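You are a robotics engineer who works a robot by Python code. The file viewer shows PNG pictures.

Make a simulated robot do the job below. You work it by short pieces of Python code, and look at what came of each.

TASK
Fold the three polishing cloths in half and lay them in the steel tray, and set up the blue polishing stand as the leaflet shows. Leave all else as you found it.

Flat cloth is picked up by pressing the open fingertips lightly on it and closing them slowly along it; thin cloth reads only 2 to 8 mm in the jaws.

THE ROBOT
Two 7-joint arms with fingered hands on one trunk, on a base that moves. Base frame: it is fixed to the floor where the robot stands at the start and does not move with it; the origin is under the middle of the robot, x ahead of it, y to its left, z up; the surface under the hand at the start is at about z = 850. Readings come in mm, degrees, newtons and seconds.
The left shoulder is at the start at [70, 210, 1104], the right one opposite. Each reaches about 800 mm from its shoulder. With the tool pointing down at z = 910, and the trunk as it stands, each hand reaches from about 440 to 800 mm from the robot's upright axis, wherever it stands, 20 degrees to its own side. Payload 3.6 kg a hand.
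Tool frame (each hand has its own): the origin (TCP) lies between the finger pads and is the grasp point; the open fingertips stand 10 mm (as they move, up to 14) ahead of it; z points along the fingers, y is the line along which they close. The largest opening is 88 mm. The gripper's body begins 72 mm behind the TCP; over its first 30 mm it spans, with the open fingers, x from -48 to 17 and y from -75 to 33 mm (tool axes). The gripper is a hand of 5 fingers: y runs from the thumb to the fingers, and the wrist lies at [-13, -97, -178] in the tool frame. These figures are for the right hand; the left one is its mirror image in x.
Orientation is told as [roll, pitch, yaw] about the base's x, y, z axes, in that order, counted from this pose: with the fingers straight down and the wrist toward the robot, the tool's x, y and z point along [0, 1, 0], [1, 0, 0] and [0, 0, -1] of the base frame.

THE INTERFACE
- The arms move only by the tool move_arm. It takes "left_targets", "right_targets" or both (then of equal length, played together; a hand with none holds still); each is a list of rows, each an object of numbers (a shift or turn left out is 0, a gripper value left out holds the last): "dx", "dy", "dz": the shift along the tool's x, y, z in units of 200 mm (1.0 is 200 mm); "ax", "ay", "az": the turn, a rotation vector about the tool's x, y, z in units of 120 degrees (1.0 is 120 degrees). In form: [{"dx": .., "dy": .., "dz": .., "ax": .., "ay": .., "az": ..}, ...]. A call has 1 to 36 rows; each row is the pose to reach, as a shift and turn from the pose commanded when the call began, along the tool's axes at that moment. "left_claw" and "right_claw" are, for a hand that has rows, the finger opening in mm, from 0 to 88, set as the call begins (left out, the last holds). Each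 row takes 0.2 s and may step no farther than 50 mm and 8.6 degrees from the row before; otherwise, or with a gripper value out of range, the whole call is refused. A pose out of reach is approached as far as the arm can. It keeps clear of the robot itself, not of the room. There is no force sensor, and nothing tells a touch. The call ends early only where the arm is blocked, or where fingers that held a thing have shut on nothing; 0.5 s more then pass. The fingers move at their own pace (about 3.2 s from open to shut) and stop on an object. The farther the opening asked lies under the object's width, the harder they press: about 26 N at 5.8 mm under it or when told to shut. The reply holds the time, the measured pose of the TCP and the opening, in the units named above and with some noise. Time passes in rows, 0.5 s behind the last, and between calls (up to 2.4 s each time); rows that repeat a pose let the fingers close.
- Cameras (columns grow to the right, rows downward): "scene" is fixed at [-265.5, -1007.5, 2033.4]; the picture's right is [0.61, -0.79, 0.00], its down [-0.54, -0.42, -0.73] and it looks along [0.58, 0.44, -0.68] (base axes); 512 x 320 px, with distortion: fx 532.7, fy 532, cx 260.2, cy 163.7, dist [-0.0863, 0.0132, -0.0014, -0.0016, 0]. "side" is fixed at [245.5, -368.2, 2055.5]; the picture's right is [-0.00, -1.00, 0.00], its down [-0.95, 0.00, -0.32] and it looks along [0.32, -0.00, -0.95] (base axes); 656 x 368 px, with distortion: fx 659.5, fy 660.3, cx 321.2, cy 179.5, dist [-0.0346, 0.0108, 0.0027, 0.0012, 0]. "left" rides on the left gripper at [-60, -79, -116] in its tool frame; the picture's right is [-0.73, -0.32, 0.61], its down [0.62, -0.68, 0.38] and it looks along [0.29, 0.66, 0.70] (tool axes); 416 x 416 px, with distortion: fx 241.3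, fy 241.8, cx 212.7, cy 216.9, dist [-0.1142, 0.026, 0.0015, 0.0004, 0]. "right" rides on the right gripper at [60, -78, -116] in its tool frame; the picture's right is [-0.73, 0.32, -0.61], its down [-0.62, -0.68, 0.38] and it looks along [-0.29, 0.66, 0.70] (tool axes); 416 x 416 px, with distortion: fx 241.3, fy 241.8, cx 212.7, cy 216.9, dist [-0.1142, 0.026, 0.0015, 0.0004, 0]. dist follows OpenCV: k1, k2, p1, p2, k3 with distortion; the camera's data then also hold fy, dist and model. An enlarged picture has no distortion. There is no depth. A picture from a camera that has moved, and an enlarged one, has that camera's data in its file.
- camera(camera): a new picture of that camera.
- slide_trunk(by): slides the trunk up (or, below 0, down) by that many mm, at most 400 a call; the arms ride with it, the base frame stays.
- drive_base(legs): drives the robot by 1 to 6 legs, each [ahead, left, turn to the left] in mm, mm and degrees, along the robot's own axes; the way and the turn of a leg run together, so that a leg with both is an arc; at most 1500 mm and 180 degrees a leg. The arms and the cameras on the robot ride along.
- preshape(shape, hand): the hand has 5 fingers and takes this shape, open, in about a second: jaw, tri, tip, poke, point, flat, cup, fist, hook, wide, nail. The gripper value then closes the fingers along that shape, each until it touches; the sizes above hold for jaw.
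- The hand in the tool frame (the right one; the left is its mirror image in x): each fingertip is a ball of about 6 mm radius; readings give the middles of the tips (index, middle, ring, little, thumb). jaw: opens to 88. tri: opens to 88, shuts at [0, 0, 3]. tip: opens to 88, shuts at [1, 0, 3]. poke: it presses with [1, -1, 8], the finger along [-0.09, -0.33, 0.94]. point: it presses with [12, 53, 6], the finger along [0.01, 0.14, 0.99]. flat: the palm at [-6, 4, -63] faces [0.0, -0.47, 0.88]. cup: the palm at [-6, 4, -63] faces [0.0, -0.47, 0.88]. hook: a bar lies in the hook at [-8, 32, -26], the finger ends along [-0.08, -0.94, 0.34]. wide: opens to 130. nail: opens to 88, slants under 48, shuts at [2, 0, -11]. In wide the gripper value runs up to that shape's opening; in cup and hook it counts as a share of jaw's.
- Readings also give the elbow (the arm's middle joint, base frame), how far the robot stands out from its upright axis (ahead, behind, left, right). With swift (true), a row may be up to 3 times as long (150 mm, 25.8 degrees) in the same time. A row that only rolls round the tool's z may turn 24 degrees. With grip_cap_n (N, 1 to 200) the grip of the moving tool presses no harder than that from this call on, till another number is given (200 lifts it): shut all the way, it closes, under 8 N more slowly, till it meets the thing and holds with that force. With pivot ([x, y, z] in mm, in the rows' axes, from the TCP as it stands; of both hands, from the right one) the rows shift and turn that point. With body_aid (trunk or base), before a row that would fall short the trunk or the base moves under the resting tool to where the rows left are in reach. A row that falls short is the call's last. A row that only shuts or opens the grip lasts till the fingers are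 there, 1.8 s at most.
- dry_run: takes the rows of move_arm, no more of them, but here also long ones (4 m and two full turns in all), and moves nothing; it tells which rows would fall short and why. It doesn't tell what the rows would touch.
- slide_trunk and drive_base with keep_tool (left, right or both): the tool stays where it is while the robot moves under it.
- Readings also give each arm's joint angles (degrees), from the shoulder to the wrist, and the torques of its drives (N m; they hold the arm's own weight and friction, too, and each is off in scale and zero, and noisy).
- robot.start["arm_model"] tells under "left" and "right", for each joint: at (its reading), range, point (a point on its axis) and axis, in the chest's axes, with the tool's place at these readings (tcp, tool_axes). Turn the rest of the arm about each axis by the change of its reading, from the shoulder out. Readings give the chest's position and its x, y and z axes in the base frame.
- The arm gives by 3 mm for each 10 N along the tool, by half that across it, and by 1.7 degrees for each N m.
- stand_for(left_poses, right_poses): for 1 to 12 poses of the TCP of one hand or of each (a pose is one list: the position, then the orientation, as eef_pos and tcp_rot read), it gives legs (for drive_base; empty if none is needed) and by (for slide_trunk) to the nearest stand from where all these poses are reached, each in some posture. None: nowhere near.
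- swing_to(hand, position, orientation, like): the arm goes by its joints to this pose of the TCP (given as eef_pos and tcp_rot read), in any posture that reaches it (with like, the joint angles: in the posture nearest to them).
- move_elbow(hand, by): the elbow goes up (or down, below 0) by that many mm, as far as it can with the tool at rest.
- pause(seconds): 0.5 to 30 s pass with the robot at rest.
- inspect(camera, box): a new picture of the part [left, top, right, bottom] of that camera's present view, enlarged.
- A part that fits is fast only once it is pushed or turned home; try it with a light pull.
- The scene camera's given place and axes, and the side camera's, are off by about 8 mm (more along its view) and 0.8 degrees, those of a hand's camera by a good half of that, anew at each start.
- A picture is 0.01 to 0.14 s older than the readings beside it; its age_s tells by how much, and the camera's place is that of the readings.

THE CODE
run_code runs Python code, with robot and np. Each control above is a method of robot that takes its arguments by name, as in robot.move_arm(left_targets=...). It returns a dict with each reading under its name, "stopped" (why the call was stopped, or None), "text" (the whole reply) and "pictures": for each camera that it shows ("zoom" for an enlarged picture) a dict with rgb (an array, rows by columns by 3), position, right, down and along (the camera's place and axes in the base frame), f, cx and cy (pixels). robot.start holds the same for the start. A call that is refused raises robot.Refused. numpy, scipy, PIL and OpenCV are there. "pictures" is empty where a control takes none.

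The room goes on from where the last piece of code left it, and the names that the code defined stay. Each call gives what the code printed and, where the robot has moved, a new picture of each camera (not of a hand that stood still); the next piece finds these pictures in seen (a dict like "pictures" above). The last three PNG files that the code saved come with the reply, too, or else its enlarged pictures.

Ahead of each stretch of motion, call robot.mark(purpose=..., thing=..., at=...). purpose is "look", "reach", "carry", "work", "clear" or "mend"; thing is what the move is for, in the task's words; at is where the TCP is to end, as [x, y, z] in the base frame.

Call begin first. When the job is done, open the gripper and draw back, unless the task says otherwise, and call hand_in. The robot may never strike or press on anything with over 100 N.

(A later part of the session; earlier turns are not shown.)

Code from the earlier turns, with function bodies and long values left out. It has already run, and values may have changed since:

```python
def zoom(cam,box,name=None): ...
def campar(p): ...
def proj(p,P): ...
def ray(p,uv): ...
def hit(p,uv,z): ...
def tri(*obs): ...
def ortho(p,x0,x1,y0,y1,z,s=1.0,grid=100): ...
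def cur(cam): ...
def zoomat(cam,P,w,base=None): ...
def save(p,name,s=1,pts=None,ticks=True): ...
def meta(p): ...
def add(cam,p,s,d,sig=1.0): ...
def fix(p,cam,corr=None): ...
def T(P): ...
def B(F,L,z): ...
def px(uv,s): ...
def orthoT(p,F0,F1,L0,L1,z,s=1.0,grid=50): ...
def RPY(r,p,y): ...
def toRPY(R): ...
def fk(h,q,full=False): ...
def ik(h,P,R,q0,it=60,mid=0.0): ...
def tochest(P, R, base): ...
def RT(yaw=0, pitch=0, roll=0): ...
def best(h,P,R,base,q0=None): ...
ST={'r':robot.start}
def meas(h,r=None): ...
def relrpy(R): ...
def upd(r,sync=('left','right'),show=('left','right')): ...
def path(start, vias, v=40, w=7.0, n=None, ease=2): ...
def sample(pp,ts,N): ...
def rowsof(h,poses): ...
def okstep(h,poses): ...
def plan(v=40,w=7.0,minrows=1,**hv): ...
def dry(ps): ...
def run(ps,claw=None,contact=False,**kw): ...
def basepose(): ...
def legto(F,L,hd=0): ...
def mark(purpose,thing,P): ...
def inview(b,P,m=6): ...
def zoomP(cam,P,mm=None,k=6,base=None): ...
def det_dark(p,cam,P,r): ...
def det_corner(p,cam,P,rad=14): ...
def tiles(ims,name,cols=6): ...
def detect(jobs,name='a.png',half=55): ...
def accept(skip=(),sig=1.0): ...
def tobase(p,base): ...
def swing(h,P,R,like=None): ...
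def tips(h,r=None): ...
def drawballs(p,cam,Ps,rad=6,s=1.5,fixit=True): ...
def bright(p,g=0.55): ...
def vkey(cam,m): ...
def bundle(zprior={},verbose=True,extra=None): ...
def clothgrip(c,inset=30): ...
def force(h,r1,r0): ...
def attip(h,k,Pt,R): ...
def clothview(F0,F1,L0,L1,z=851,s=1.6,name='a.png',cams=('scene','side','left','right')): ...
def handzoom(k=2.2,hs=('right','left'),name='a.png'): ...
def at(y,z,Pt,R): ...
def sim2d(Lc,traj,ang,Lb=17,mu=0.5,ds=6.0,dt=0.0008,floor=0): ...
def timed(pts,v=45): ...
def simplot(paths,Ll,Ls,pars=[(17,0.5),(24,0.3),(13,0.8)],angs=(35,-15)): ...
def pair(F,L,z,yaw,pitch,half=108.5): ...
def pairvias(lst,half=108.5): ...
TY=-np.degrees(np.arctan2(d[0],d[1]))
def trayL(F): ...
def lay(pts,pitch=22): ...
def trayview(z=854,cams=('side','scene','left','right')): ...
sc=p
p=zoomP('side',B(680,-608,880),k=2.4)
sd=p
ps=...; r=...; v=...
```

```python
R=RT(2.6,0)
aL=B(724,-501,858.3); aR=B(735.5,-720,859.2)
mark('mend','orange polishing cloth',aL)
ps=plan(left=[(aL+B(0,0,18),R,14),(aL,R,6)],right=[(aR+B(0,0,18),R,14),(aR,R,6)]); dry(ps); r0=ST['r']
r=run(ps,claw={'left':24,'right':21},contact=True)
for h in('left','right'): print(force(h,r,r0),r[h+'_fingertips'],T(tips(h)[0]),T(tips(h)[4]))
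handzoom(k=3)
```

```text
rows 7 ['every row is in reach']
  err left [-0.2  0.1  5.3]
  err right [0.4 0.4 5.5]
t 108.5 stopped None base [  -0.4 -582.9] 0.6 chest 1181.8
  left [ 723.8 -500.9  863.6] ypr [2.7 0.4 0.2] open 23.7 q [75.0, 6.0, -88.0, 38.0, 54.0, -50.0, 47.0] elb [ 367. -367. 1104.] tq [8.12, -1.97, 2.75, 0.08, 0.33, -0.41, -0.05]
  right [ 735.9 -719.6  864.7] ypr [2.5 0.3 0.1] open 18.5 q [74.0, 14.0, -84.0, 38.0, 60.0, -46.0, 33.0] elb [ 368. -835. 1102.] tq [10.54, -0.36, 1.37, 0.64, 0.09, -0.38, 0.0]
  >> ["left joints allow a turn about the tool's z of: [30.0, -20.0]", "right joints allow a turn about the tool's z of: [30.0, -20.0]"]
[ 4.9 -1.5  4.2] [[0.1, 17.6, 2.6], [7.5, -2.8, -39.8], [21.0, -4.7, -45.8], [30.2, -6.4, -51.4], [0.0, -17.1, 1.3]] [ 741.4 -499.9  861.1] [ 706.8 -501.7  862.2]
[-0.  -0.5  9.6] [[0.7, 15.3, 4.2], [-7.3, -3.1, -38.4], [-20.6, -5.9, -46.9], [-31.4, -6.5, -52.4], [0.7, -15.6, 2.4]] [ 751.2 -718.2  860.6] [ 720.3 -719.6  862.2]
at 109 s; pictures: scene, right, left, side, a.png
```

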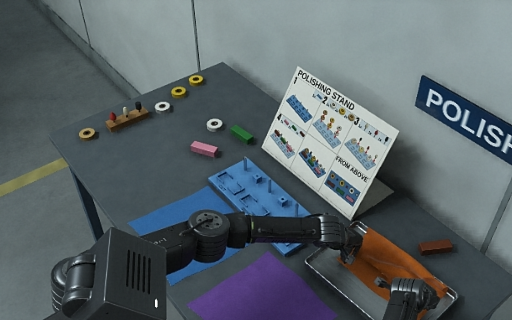

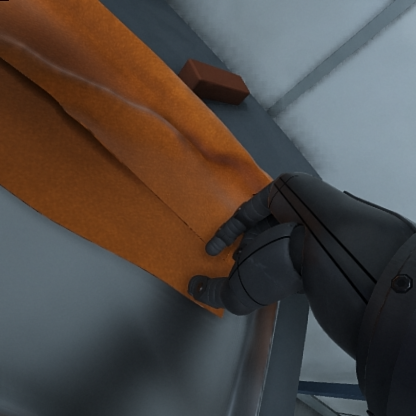

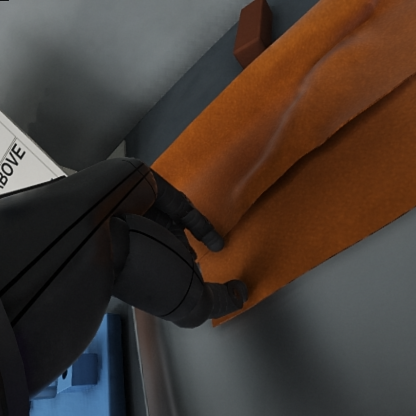

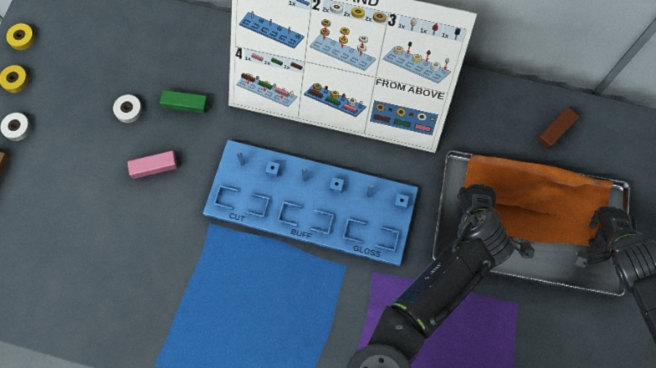

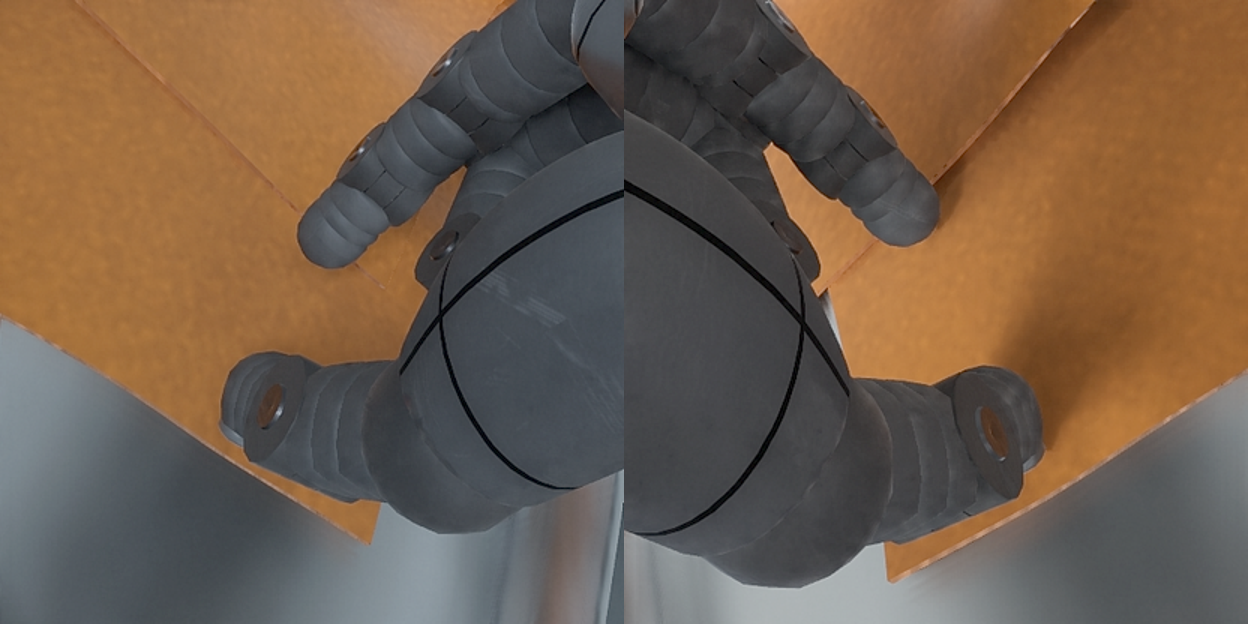

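```python
mark('mend','orange polishing cloth',aL)
ps={'left':[(aL+B(0,0,0.8),RT(2.6,1.2))]*2,'right':[(aR+B(0,0,0.8),RT(2.6,2.2))]*2}
r=run(ps,claw=0,contact=True,grip_cap_n=15)
for h in('left','right'): print(r[h+'_fingertips'])
handzoom(k=4)
p=zoomP('scene',B(730,-560,860),k=4); save(bright(p,0.6),'b.png',2.3)
```

```text
err left [-0.8 -0.1  5. ]
  err right [-0.3  1.5  5.3]
t 109.8 stopped None base [  -0.4 -582.9] 0.6 chest 1181.7
  left [ 723.2 -501.1  864.1] ypr [2.6 1.2 0.1] open 0.0 q [75.0, 7.0, -89.0, 40.0, 52.0, -49.0, 49.0] elb [ 367. -362. 1103.] tq [8.16, -1.26, 3.18, -0.12, 0.0, -0.13, -0.01]
  right [ 735.2 -718.5  865.3] ypr [2.6 2.4 0.2] open 0.0 q [74.0, 16.0, -85.0, 43.0, 56.0, -45.0, 37.0] elb [ 367. -846. 1100.] tq [11.75, 0.74, 1.84, 0.08, -0.05, -0.25, -0.07]
  >> ["left joints allow a turn about the tool's z of: [30.0, -20.0]", "right joints allow a turn about the tool's z of: [40.0, -20.0]"]
[[-1.0, 6.3, 4.3], [7.5, -2.8, -39.8], [21.0, -4.7, -45.8], [30.2, -6.4, -51.4], [-0.3, -7.1, 2.8]]
[[0.6, 4.1, 3.5], [-7.3, -3.1, -38.4], [-20.6, -5.9, -46.9], [-31.4, -6.5, -52.4], [0.1, -4.5, 2.8]]
at 110 s; pictures: scene, right, left, side, a.png, b.png
```

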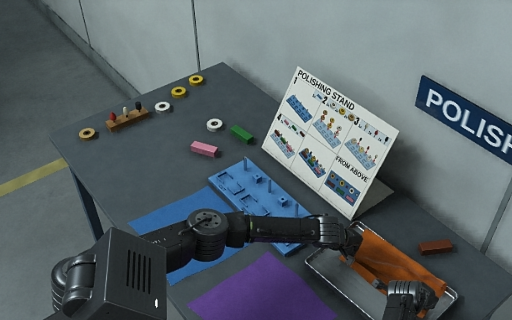

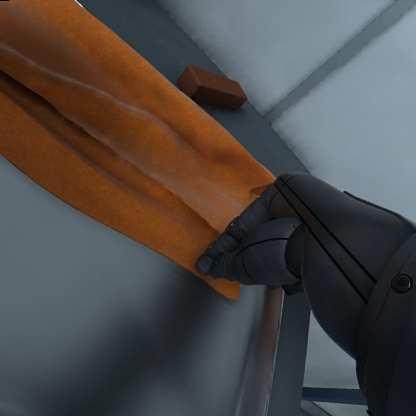

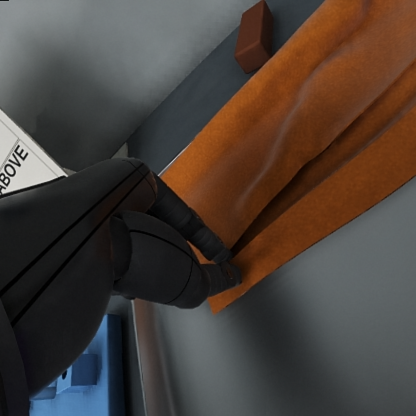

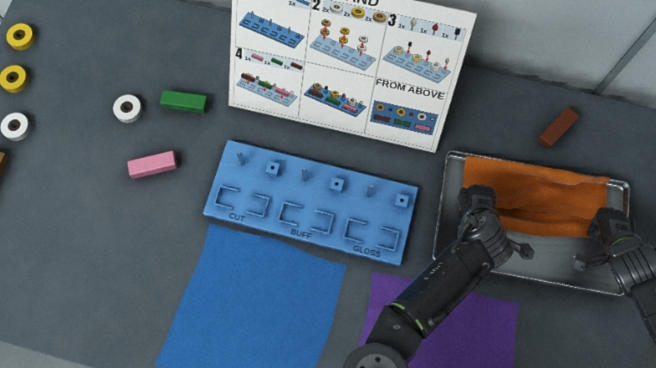

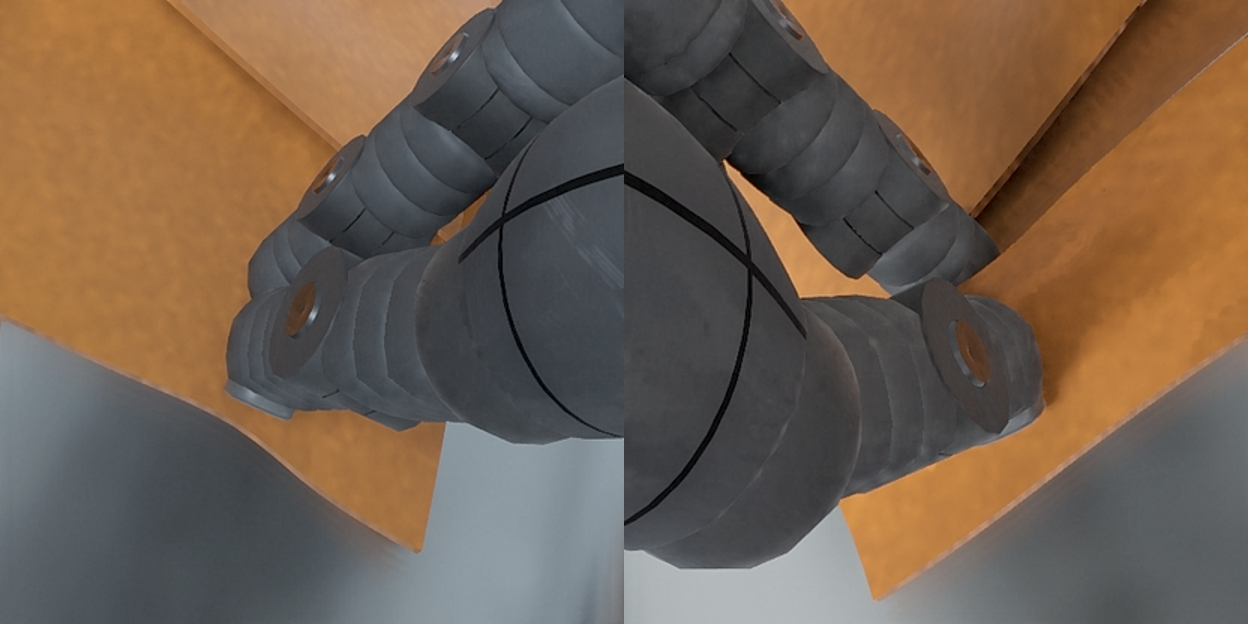

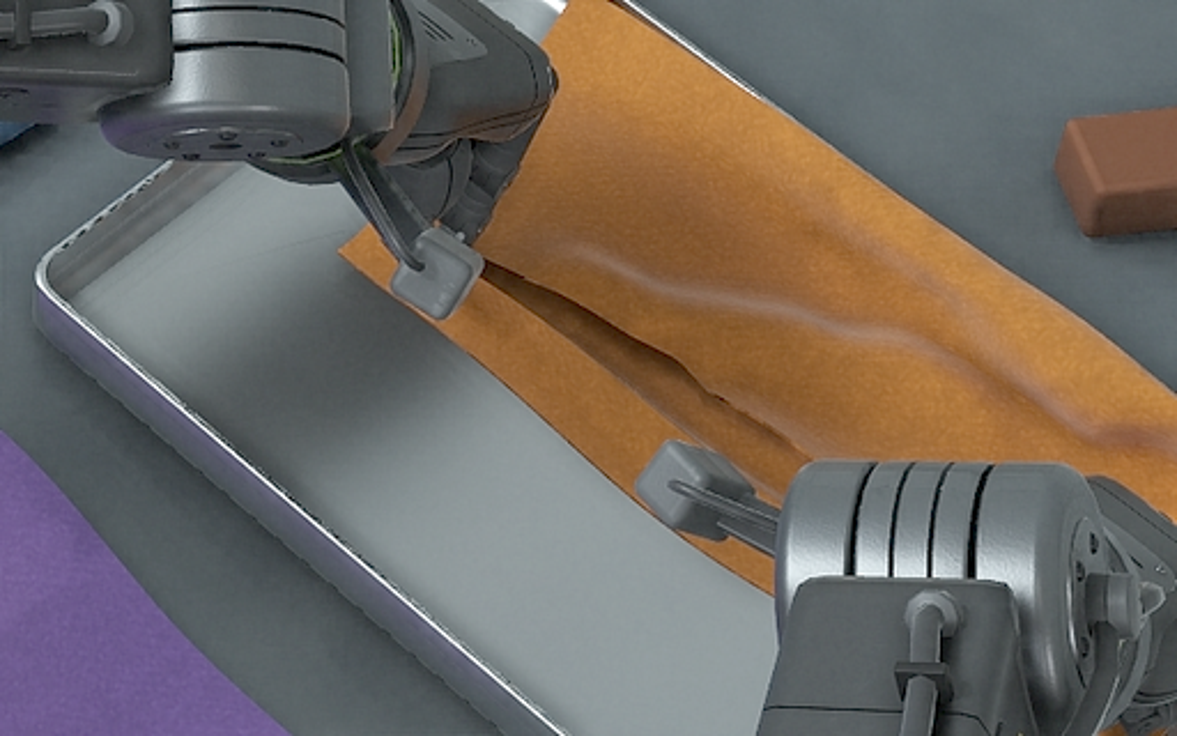

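```python
ims=[]
for h,L in(('left',-500),('right',-720)):
    p=zoomP(h,B(735,L,856),k=2.2); ims.append(orthoT(fix(bright(p,0.7),h),680,800,L-65,L+65,856,4.5,grid=10))
tiles(ims,'a.png',2)
p=zoomP('scene',B(740,-720,860),k=6); save(bright(p,0.6),'b.png',2.3)
p=zoomP('side',B(740,-620,860),k=3); save(bright(p,0.6),'c.png',2)
```

```text
at 110 s; pictures: a.png, b.png, c.png
```

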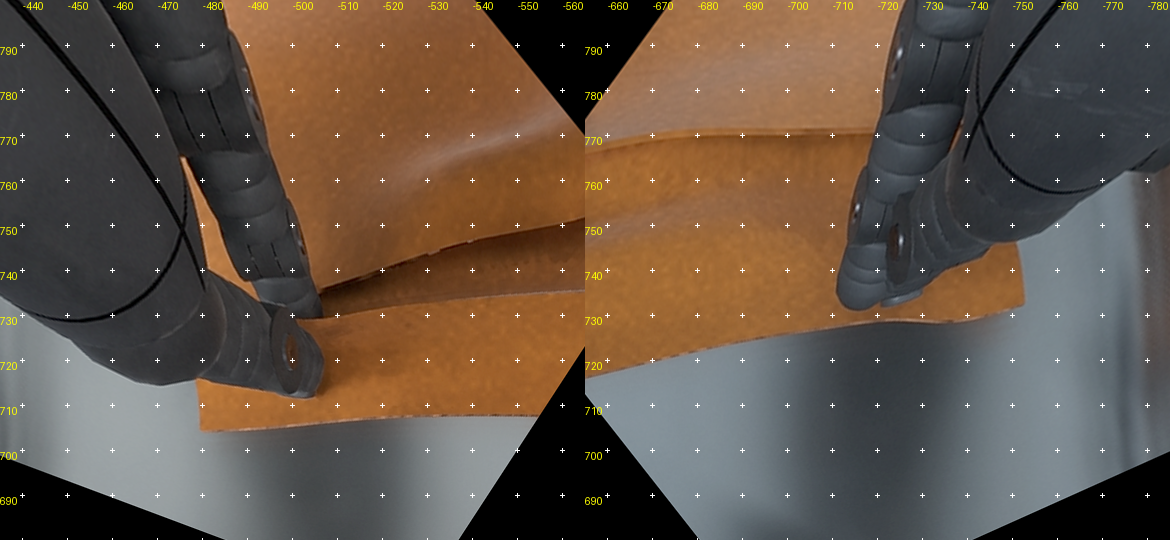

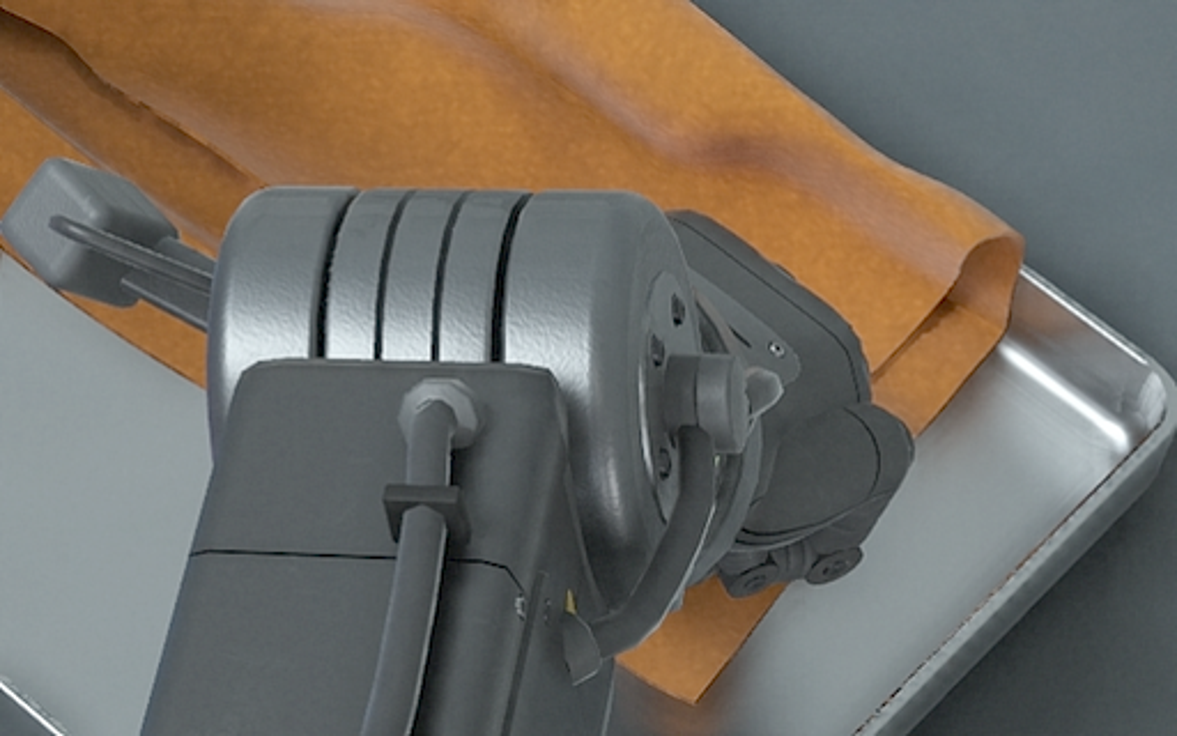

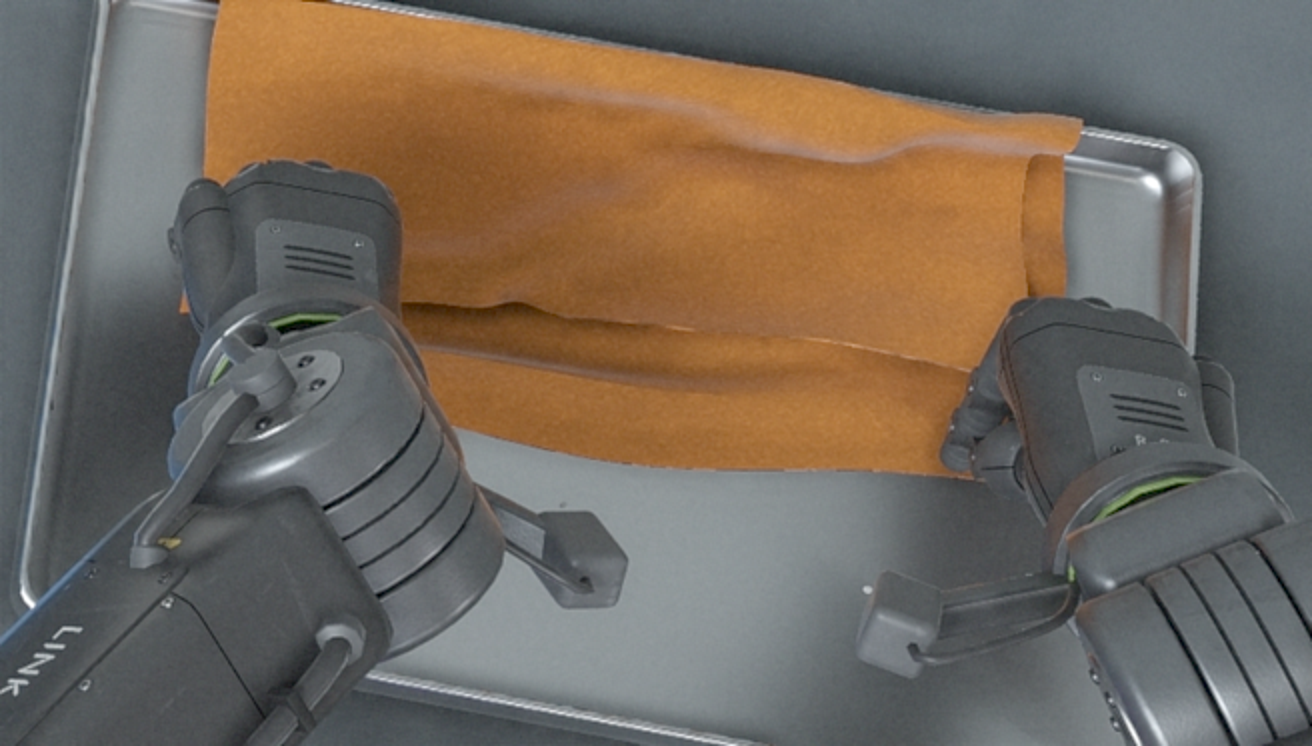

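```python
mark('mend','orange polishing cloth',aR)
r=run({'right':[(aR+B(0,0,1.5),RT(2.6,3))]*2},claw=21,contact=True)
print(r['right_fingertips'],T(tips('right')[0]),T(tips('right')[4]))
p=zoomP('right',B(735,-720,856),k=2.2); tiles([orthoT(fix(bright(p,0.7),'right'),680,800,-785,-655,856,4.5,grid=10),save(bright(zoomP('right',meas('right')[0],k=3),0.65),None,1.3)],'a.png',2)
```

```text
err right [-0.7  0.2  3.6]
t 111.5 stopped None base [  -0.3 -582.9] 0.6 chest 1181.9
  right [ 734.8 -719.8  864.3] ypr [ 2.7  2.8 -0.1] open 30.2 q [75.0, 16.0, -88.0, 44.0, 57.0, -44.0, 39.0] elb [ 367. -850. 1103.] tq [12.71, 0.07, 2.44, 0.83, 0.1, -0.28, -0.04]
  >> ["right joints allow a turn about the tool's z of: [40.0, -20.0]"]
[[-0.4, 21.1, 2.8], [-7.3, -3.1, -38.4], [-20.6, -5.9, -46.9], [-31.4, -6.5, -52.4], [2.2, -19.8, 0.1]] [ 756.1 -719.2  862.5] [ 715.  -718.6  863.2]
at 112 s; pictures: scene, right, side, a.png
```

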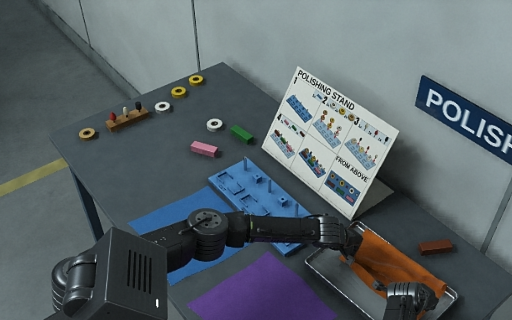

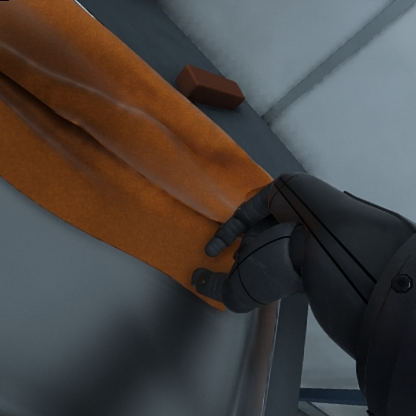

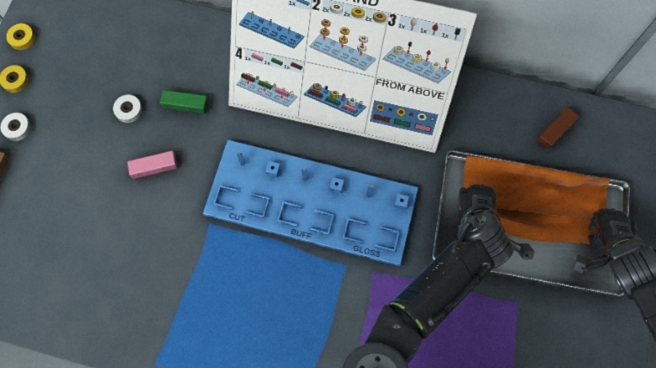

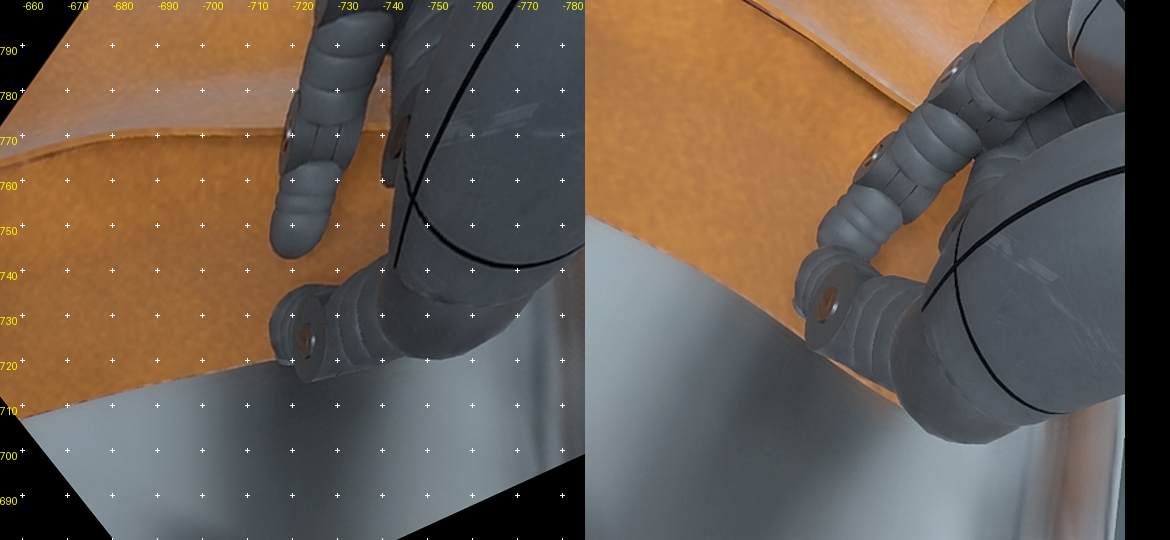

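```python
p=zoomP('right',B(735,-720,856),k=2.2); tiles([orthoT(fix(bright(p,0.7),'right'),680,800,-785,-655,856,4.5,grid=10),save(bright(zoomP('right',meas('right')[0],k=3),0.65),None,1.3)],'a.png',2)
```

```text
at 113 s; pictures: a.png
```

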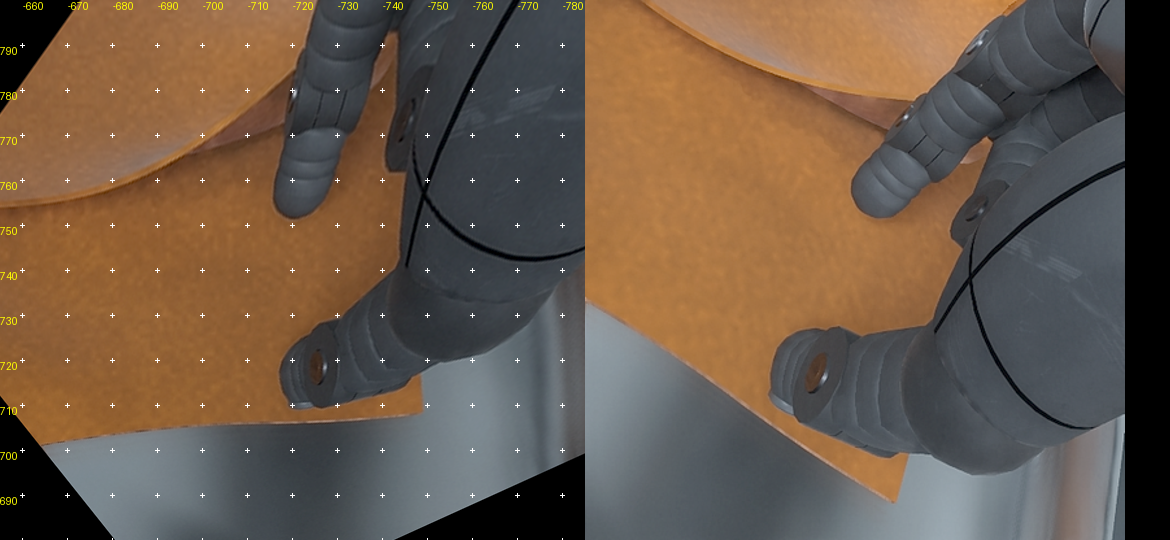

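```python
r=run({'right':[(aR+B(0,0,0.3),RT(2.6,0.2))]*2},contact=True)
print(r['right_fingertips'],T(tips('right')[0]),T(tips('right')[4]))
pm=relrpy(meas('right')[1])[1]; print('pitch deviation',pm-0.2)
```

```text
err right [-0.2  0.5  5.8]
t 113.5 stopped None base [  -0.4 -582.9] 0.6 chest 1181.9
  right [ 735.3 -719.5  865.3] ypr [2.6 0.1 0. ] open 20.2 q [75.0, 14.0, -87.0, 38.0, 62.0, -46.0, 33.0] elb [ 369. -835. 1105.] tq [10.57, 0.29, 1.4, 0.93, -0.09, -0.1, 0.02]
  >> ["right joints allow a turn about the tool's z of: [30.0, -20.0]"]
[[-0.5, 16.5, 3.6], [-7.0, -3.5, -40.4], [-20.1, -5.6, -47.1], [-31.4, -6.5, -52.4], [-0.8, -21.0, 3.6]] [ 751.8 -719.3  861.7] [ 714.4 -721.3  861.7]
pitch deviation -0.09999999999999351
at 114 s; pictures: scene, side
```

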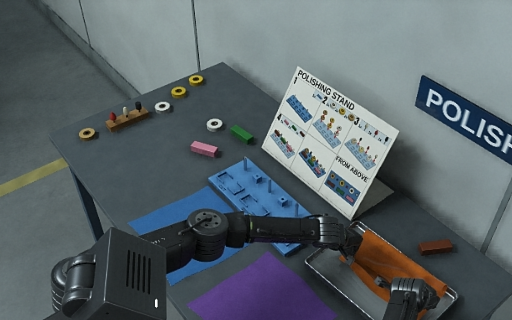

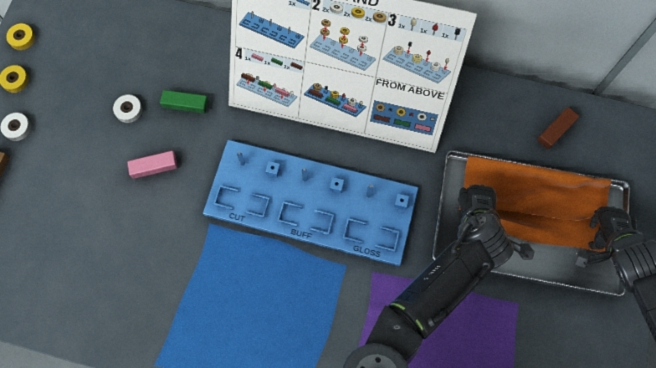

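```python
r=run({'right':[(aR+B(0,0,0.6),RT(2.6,0.1))]*3},claw=0,contact=True,grip_cap_n=15)
print(r['right_fingertips'])
```

```text
err right [-0.1  1.   5.4]
t 114.8 stopped None base [  -0.4 -582.9] 0.6 chest 1181.9
  right [ 735.4 -719.   865.2] ypr [2.7 0.3 0. ] open 0.0 q [75.0, 14.0, -87.0, 39.0, 61.0, -45.0, 33.0] elb [ 369. -836. 1105.] tq [11.09, 0.62, 1.51, 0.11, -0.21, -0.13, -0.05]
  >> ["right joints allow a turn about the tool's z of: [30.0, -20.0]"]
[[0.6, 4.9, 4.3], [-7.0, -3.5, -40.4], [-20.1, -5.6, -47.1], [-31.4, -6.5, -52.4], [-1.2, -8.3, 3.3]]
at 115 s; pictures: scene, right, side
```

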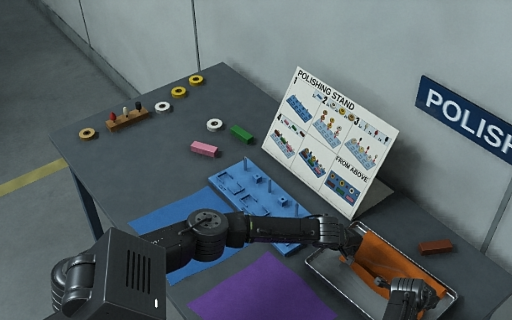

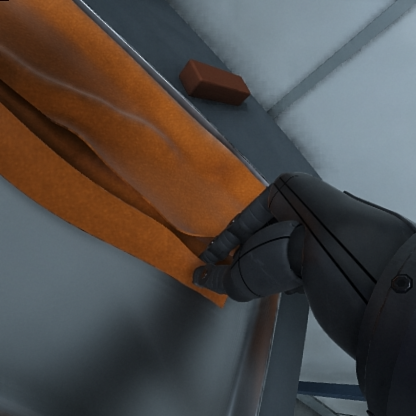

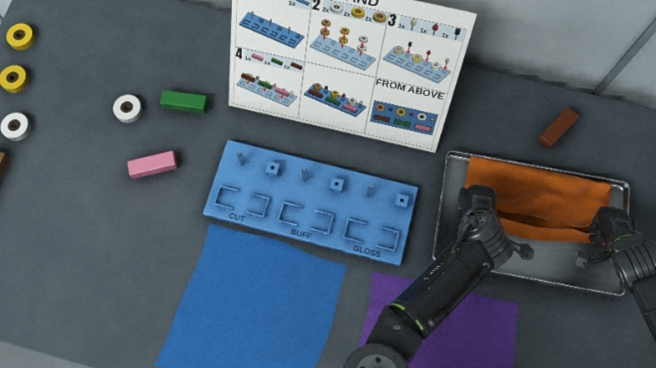

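```python
handzoom(k=4)
```

```text
at 115 s; pictures: a.png
```

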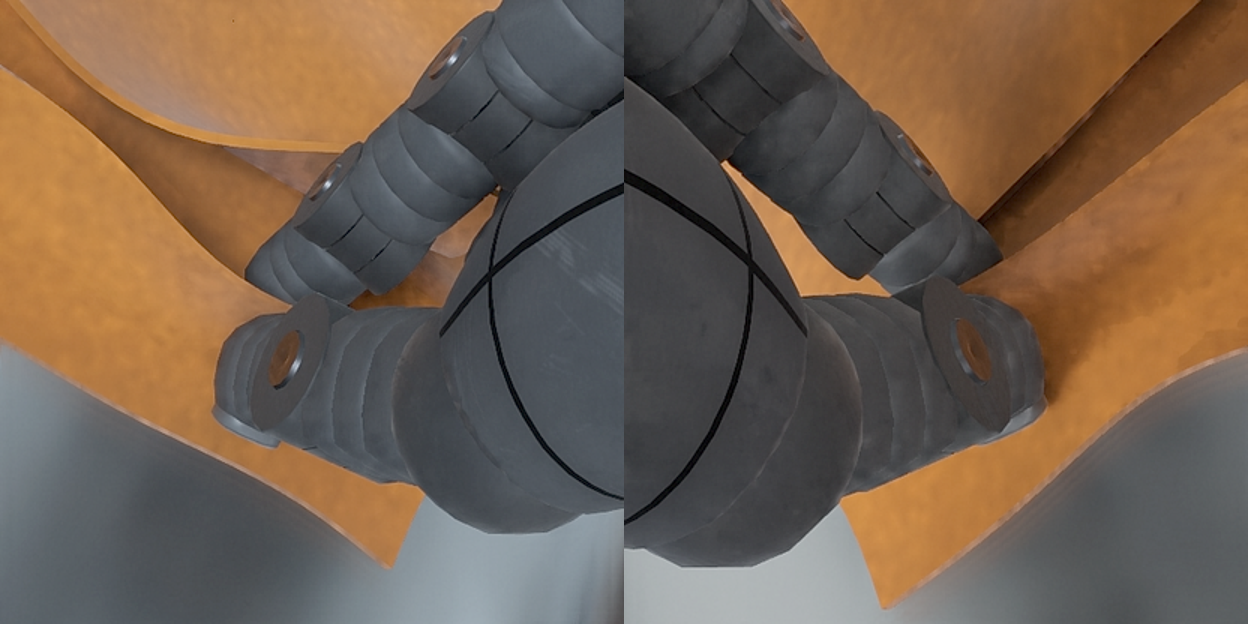

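```python
HALF=109.5
v={'left':[(B(722,-500.5,915),RT(2.8,4))],'right':[(B(733,-720,915),RT(2.8,4))]}
mark('work','orange polishing cloth',B(690,-500,1145))
r=run(plan(v=12,**v))
for h in('left','right'): print(r[h+'_fingertips'])
handzoom(k=2.5)
```

```text
err left [ 0.2 -0.2  0.6]
  err right [ 0.  -0.5 -0.4]
t 116.9 stopped None base [  -0.4 -582.9] 0.6 chest 1181.3
  left [ 722.2 -500.7  915.6] ypr [2.6 4.  0.2] open 0.0 q [80.0, 13.0, -90.0, 54.0, 50.0, -55.0, 56.0] elb [ 370. -329. 1130.] tq [12.36, -0.15, 6.17, 0.46, -0.5, 0.5, 0.05]
  right [ 733.  -720.5  914.6] ypr [2.5 3.7 0. ] open 0.0 q [79.0, 21.0, -87.0, 54.0, 55.0, -50.0, 42.0] elb [ 365. -875. 1126.] tq [17.36, 1.44, 5.04, 1.15, -0.3, 0.23, 0.0]
  >> ["left joints allow a turn about the tool's z of: [50.0, -40.0]", "right joints allow a turn about the tool's z of: [50.0, -40.0]"]
[[-1.1, 4.0, 3.9], [6.8, -2.2, -49.0], [21.1, -4.0, -54.3], [30.8, -4.5, -58.9], [-1.7, -7.0, 3.2]]
[[2.4, 2.2, 3.0], [-6.9, -1.8, -49.2], [-21.1, -4.0, -55.1], [-31.0, -4.9, -58.8], [-0.3, -7.8, 2.4]]
at 117 s; pictures: scene, right, left, side, a.png
```

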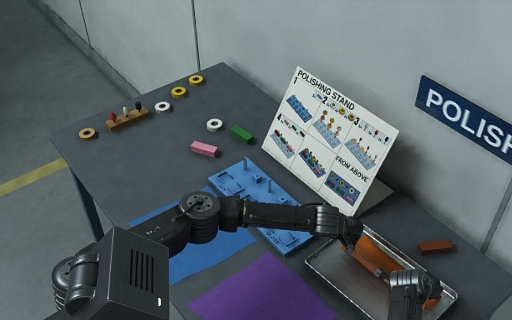

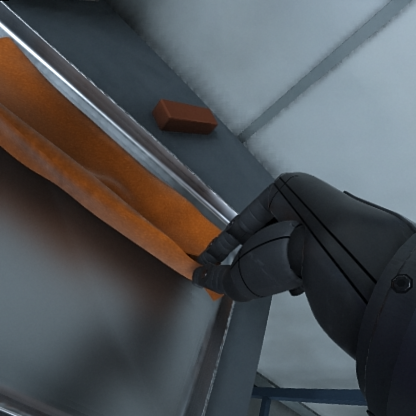

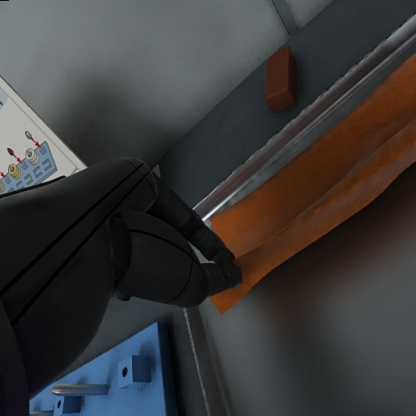

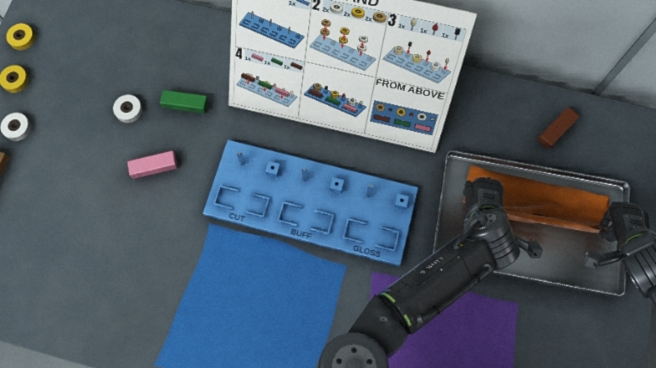

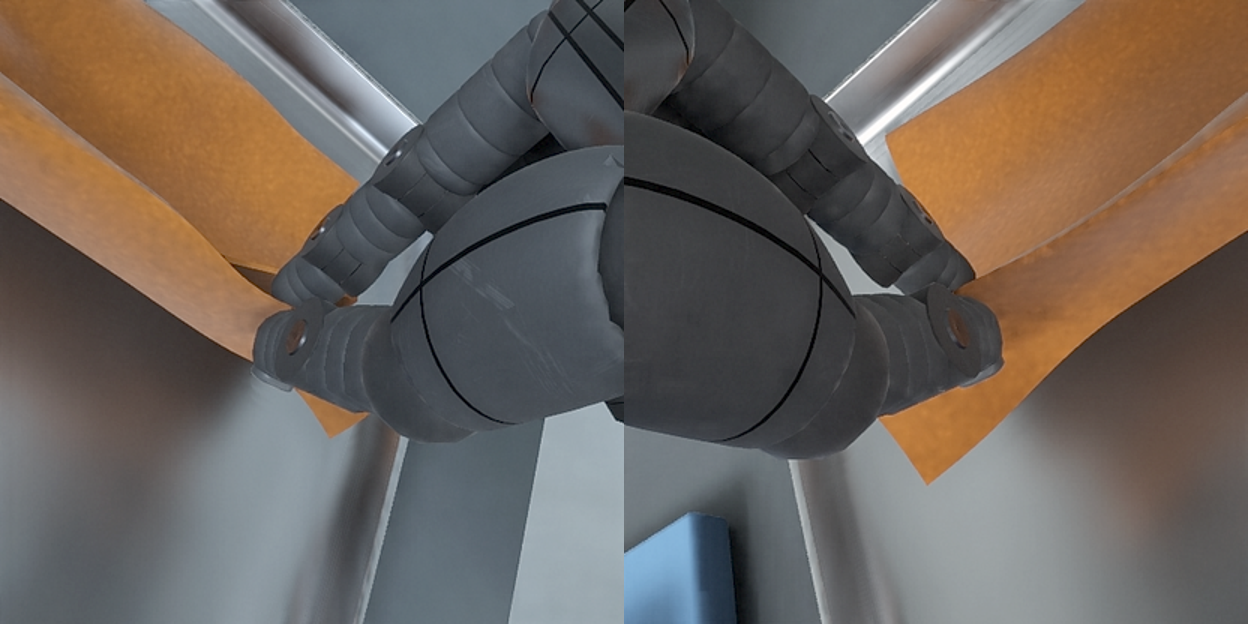

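```python
def layH(pts,half): return pairvias([(F+2,trayL(F),858+h,TY,pi,sp) for F,h,pi,sp in pts],half=half)
ps=plan(**layH([(715,170,10,28),(660,278,15,25)],110)); dry(ps)
r=run(ps)
def look3(F=680,z=930):
    global sc,sd
    sc=zoomP('scene',B(F,-608,z),k=2.3); save(bright(sc,0.6),'b.png',2.3)
    sd=zoomP('side',B(F,-608,z),k=2.2); save(bright(sd,0.6),'c.png',1.8)
    tiles([save(bright(cur(h),0.7),None,1.5) for h in('right','left')],'a.png',2)
look3()
```

```text
rows 10 ['every row is in reach']
  err left [-0.9  0.2 -0.2]
  err right [-1.2  0.1 -0. ]
t 119.9 stopped None base [  -0.4 -582.9] 0.6 chest 1180.7
  left [ 656.1 -499.7 1135.8] ypr [ 2.7 15.2  0.1] open 0.0 q [106.0, 27.0, -94.0, 88.0, 56.0, -72.0, 70.0] elb [ 343. -255. 1258.] tq [11.07, -0.58, 8.3, -0.65, -0.79, 0.24, 0.01]
  right [ 665.9 -719.6 1136. ] ypr [ 2.7 15.2  0. ] open 0.0 q [98.0, 37.0, -82.0, 90.0, 54.0, -70.0, 55.0] elb [ 334. -954. 1219.] tq [15.11, 0.5, 6.29, 0.28, -0.57, 0.22, 0.04]
  >> ["left joints allow a turn about the tool's z of: [100.0, -70.0]", "right joints allow a turn about the tool's z of: [80.0, -90.0]"]
at 121 s; pictures: scene, right, left, side, b.png, c.png, a.png
```

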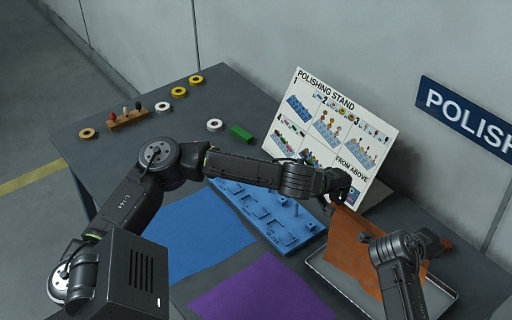

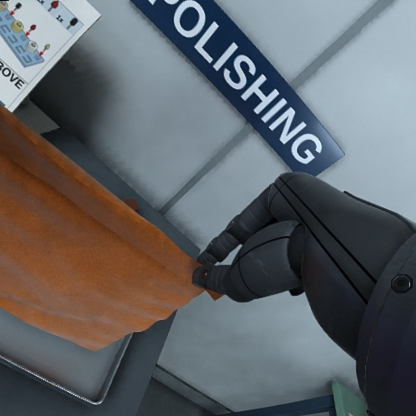

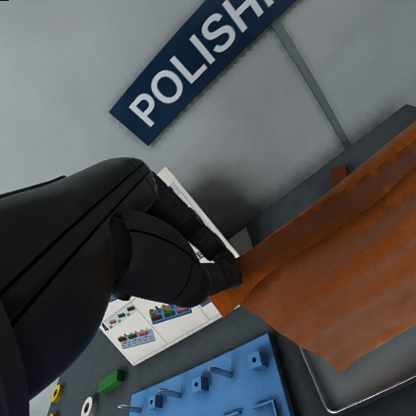

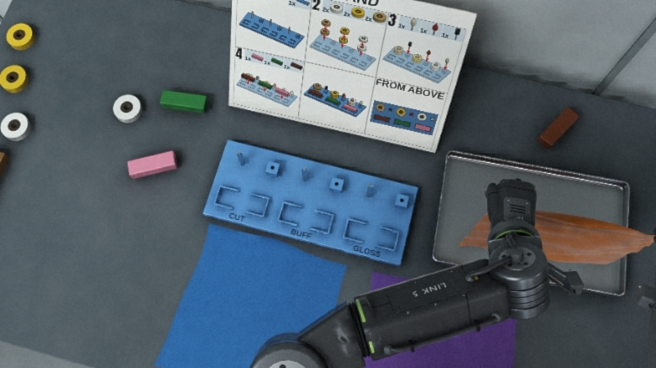

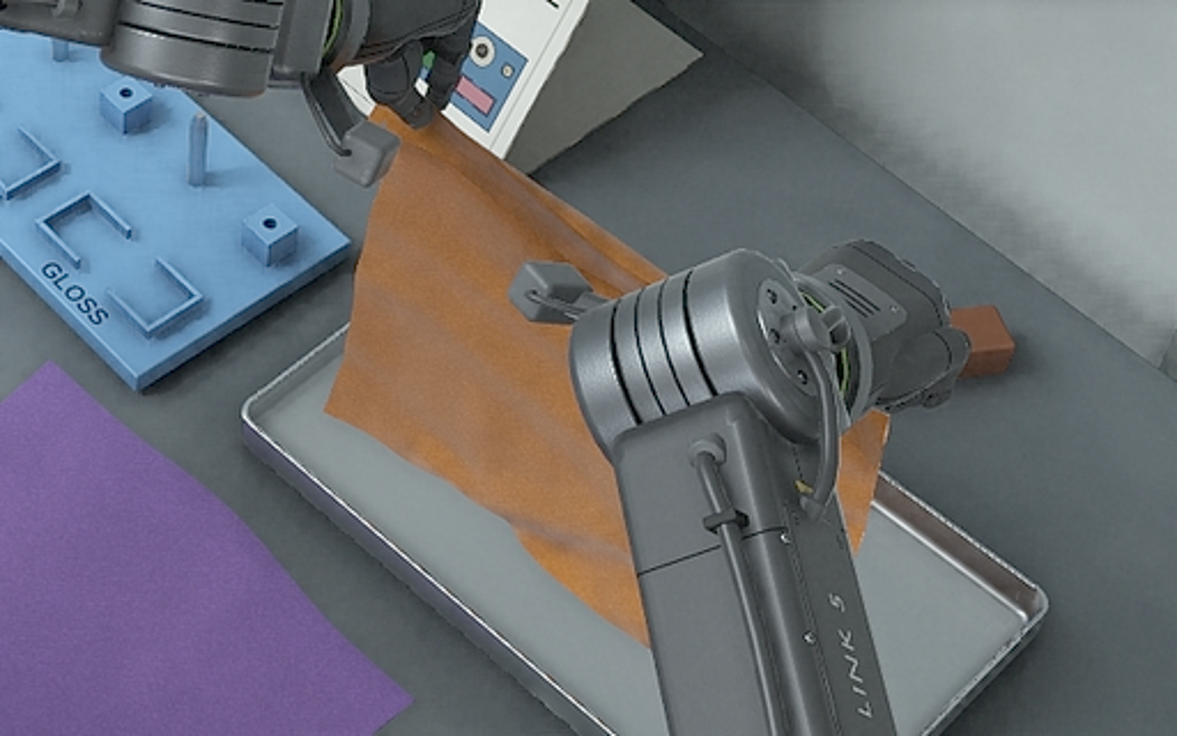

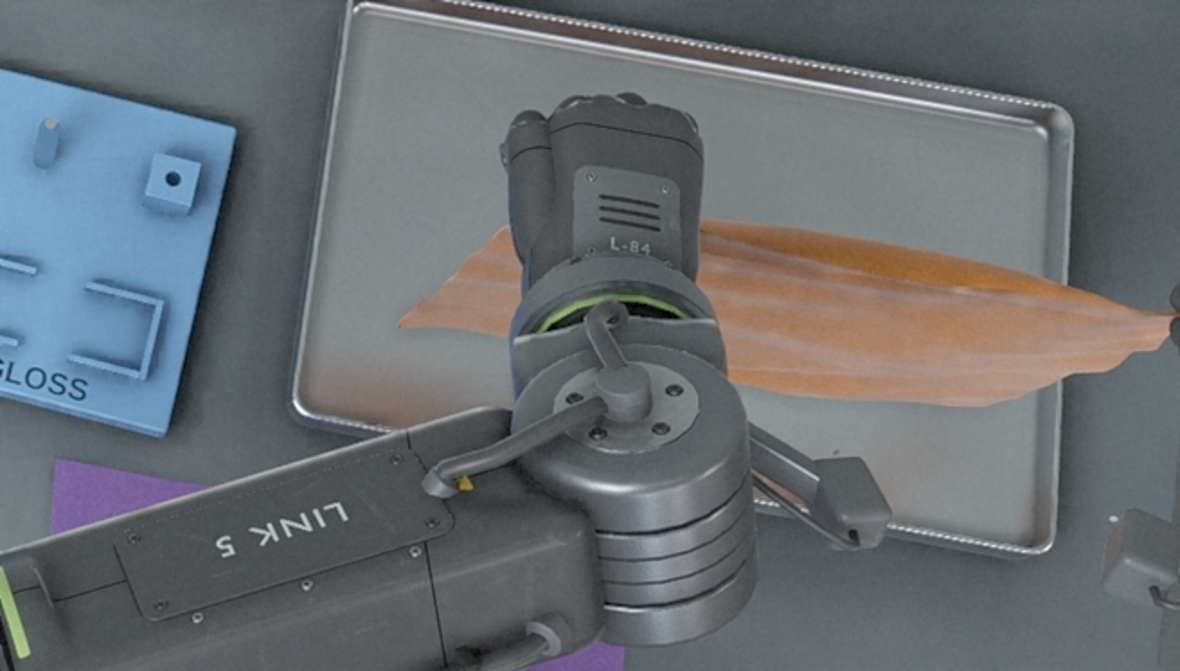

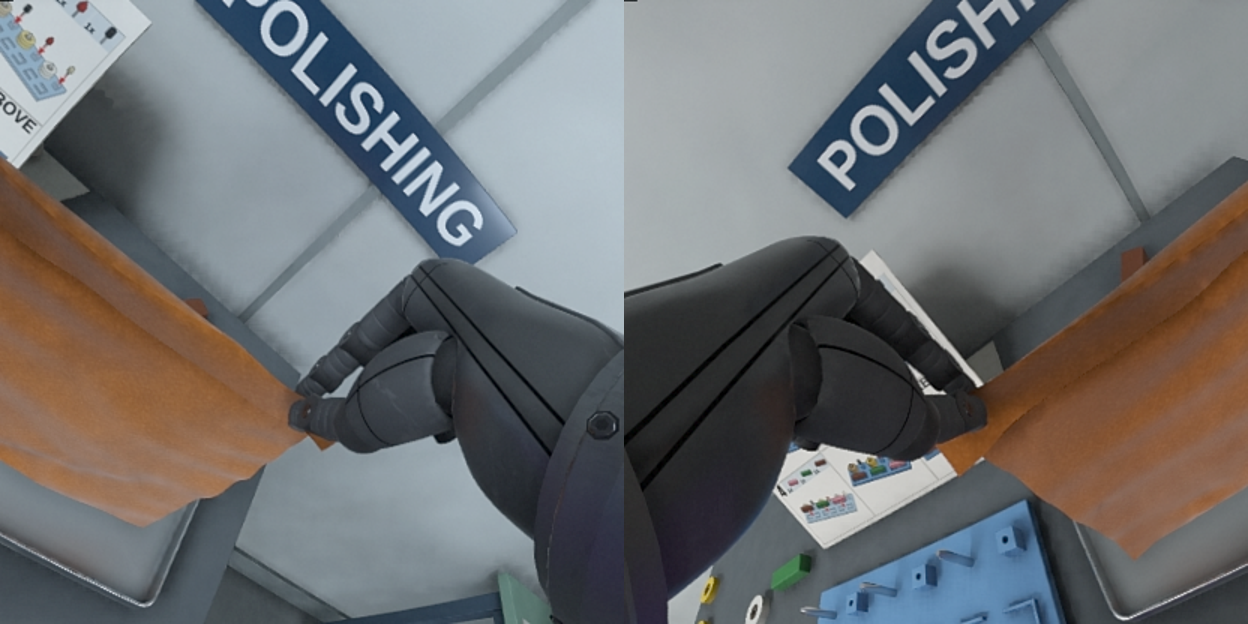

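```python
X,e=tri((fix(sc,'scene'),px((324,411),2.3)),(fix(sd,'side'),px((398,326),1.8)),(fix(cur('left'),'left'),px((514,558),1.5))); print(T(X),e)
X2,e=tri((fix(sd,'side'),px((975,406),1.8)),(fix(cur('right'),'right'),px((140,527),1.5))); print(T(X2),e)
ln=1133-(X[2]+X2[2])/2; print(ln)
```

```text
[ 652.7 -472.9  885. ] [7.2, 12.0, 5.1]
[ 688.6 -744.1  867.6] [5.5, 5.5]
256.66394145647905
at 121 s; pictures: none, as the robot has not moved
```

```python
mark('work','orange polishing cloth',B(700,-500,893))
ps=plan(**layH([(654,259,15,12),(692,228,17,12),(803,114,26,18)],110)); dry(ps)
r=run(ps)
ps=plan(**layH([(748,76,14,16),(706,36,4,14)],110)); dry(ps)
r=run(ps)
trayview(z=857)
```

```text
rows 16 ['every row is in reach']
  err left [ 0.4 -0.1 -0.5]
  err right [1.  0.5 0.1]
t 125.2 stopped None base [  -0.4 -582.9] 0.6 chest 1181.2
  left [ 800.3 -493.5  971.5] ypr [ 2.4 25.7  0.1] open 0.0 q [84.0, 8.0, -98.0, 41.0, 34.0, -37.0, 70.0] elb [ 375. -356. 1144.] tq [12.94, -1.59, 5.2, -0.17, -0.59, 0.36, 0.08]
  right [ 811.1 -712.6  972.1] ypr [ 3.  25.9 -0.1] open 0.0 q [80.0, 15.0, -87.0, 42.0, 36.0, -31.0, 54.0] elb [ 374. -843. 1131.] tq [17.87, 0.39, 4.12, 1.1, -0.37, 0.36, 0.06]
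  >> ["left joints allow a turn about the tool's z of: [20.0, -30.0]", "right joints allow a turn about the tool's z of: [40.0, -10.0]"]
rows 10 ['every row is in reach']
  err left [-0.7 -0.5 -0.4]
  err right [-1.6  0.4  0. ]
t 127.9 stopped None base [  -0.4 -582.9] 0.6 chest 1180.9
  left [ 702.2 -498.3  893.6] ypr [ 2.8  4.2 -0.3] open 0.0 q [82.0, 17.0, -99.0, 61.0, 51.0, -52.0, 65.0] elb [ 368. -311. 1136.] tq [11.9, -1.47, 7.21, 0.25, -0.42, 0.45, -0.05]
  right [ 711.5 -717.2  894. ] ypr [2.3 4.1 0. ] open 0.0 q [77.0, 25.0, -89.0, 63.0, 50.0, -50.0, 51.0] elb [ 358. -893. 1117.] tq [16.45, 0.2, 5.54, 0.96, -0.27, 0.41, 0.01]
  >> ["left joints allow a turn about the tool's z of: [60.0, -50.0]", "right joints allow a turn about the tool's z of: [60.0, -50.0]"]
at 128 s; pictures: scene, right, left, side, a.png, b.png
```

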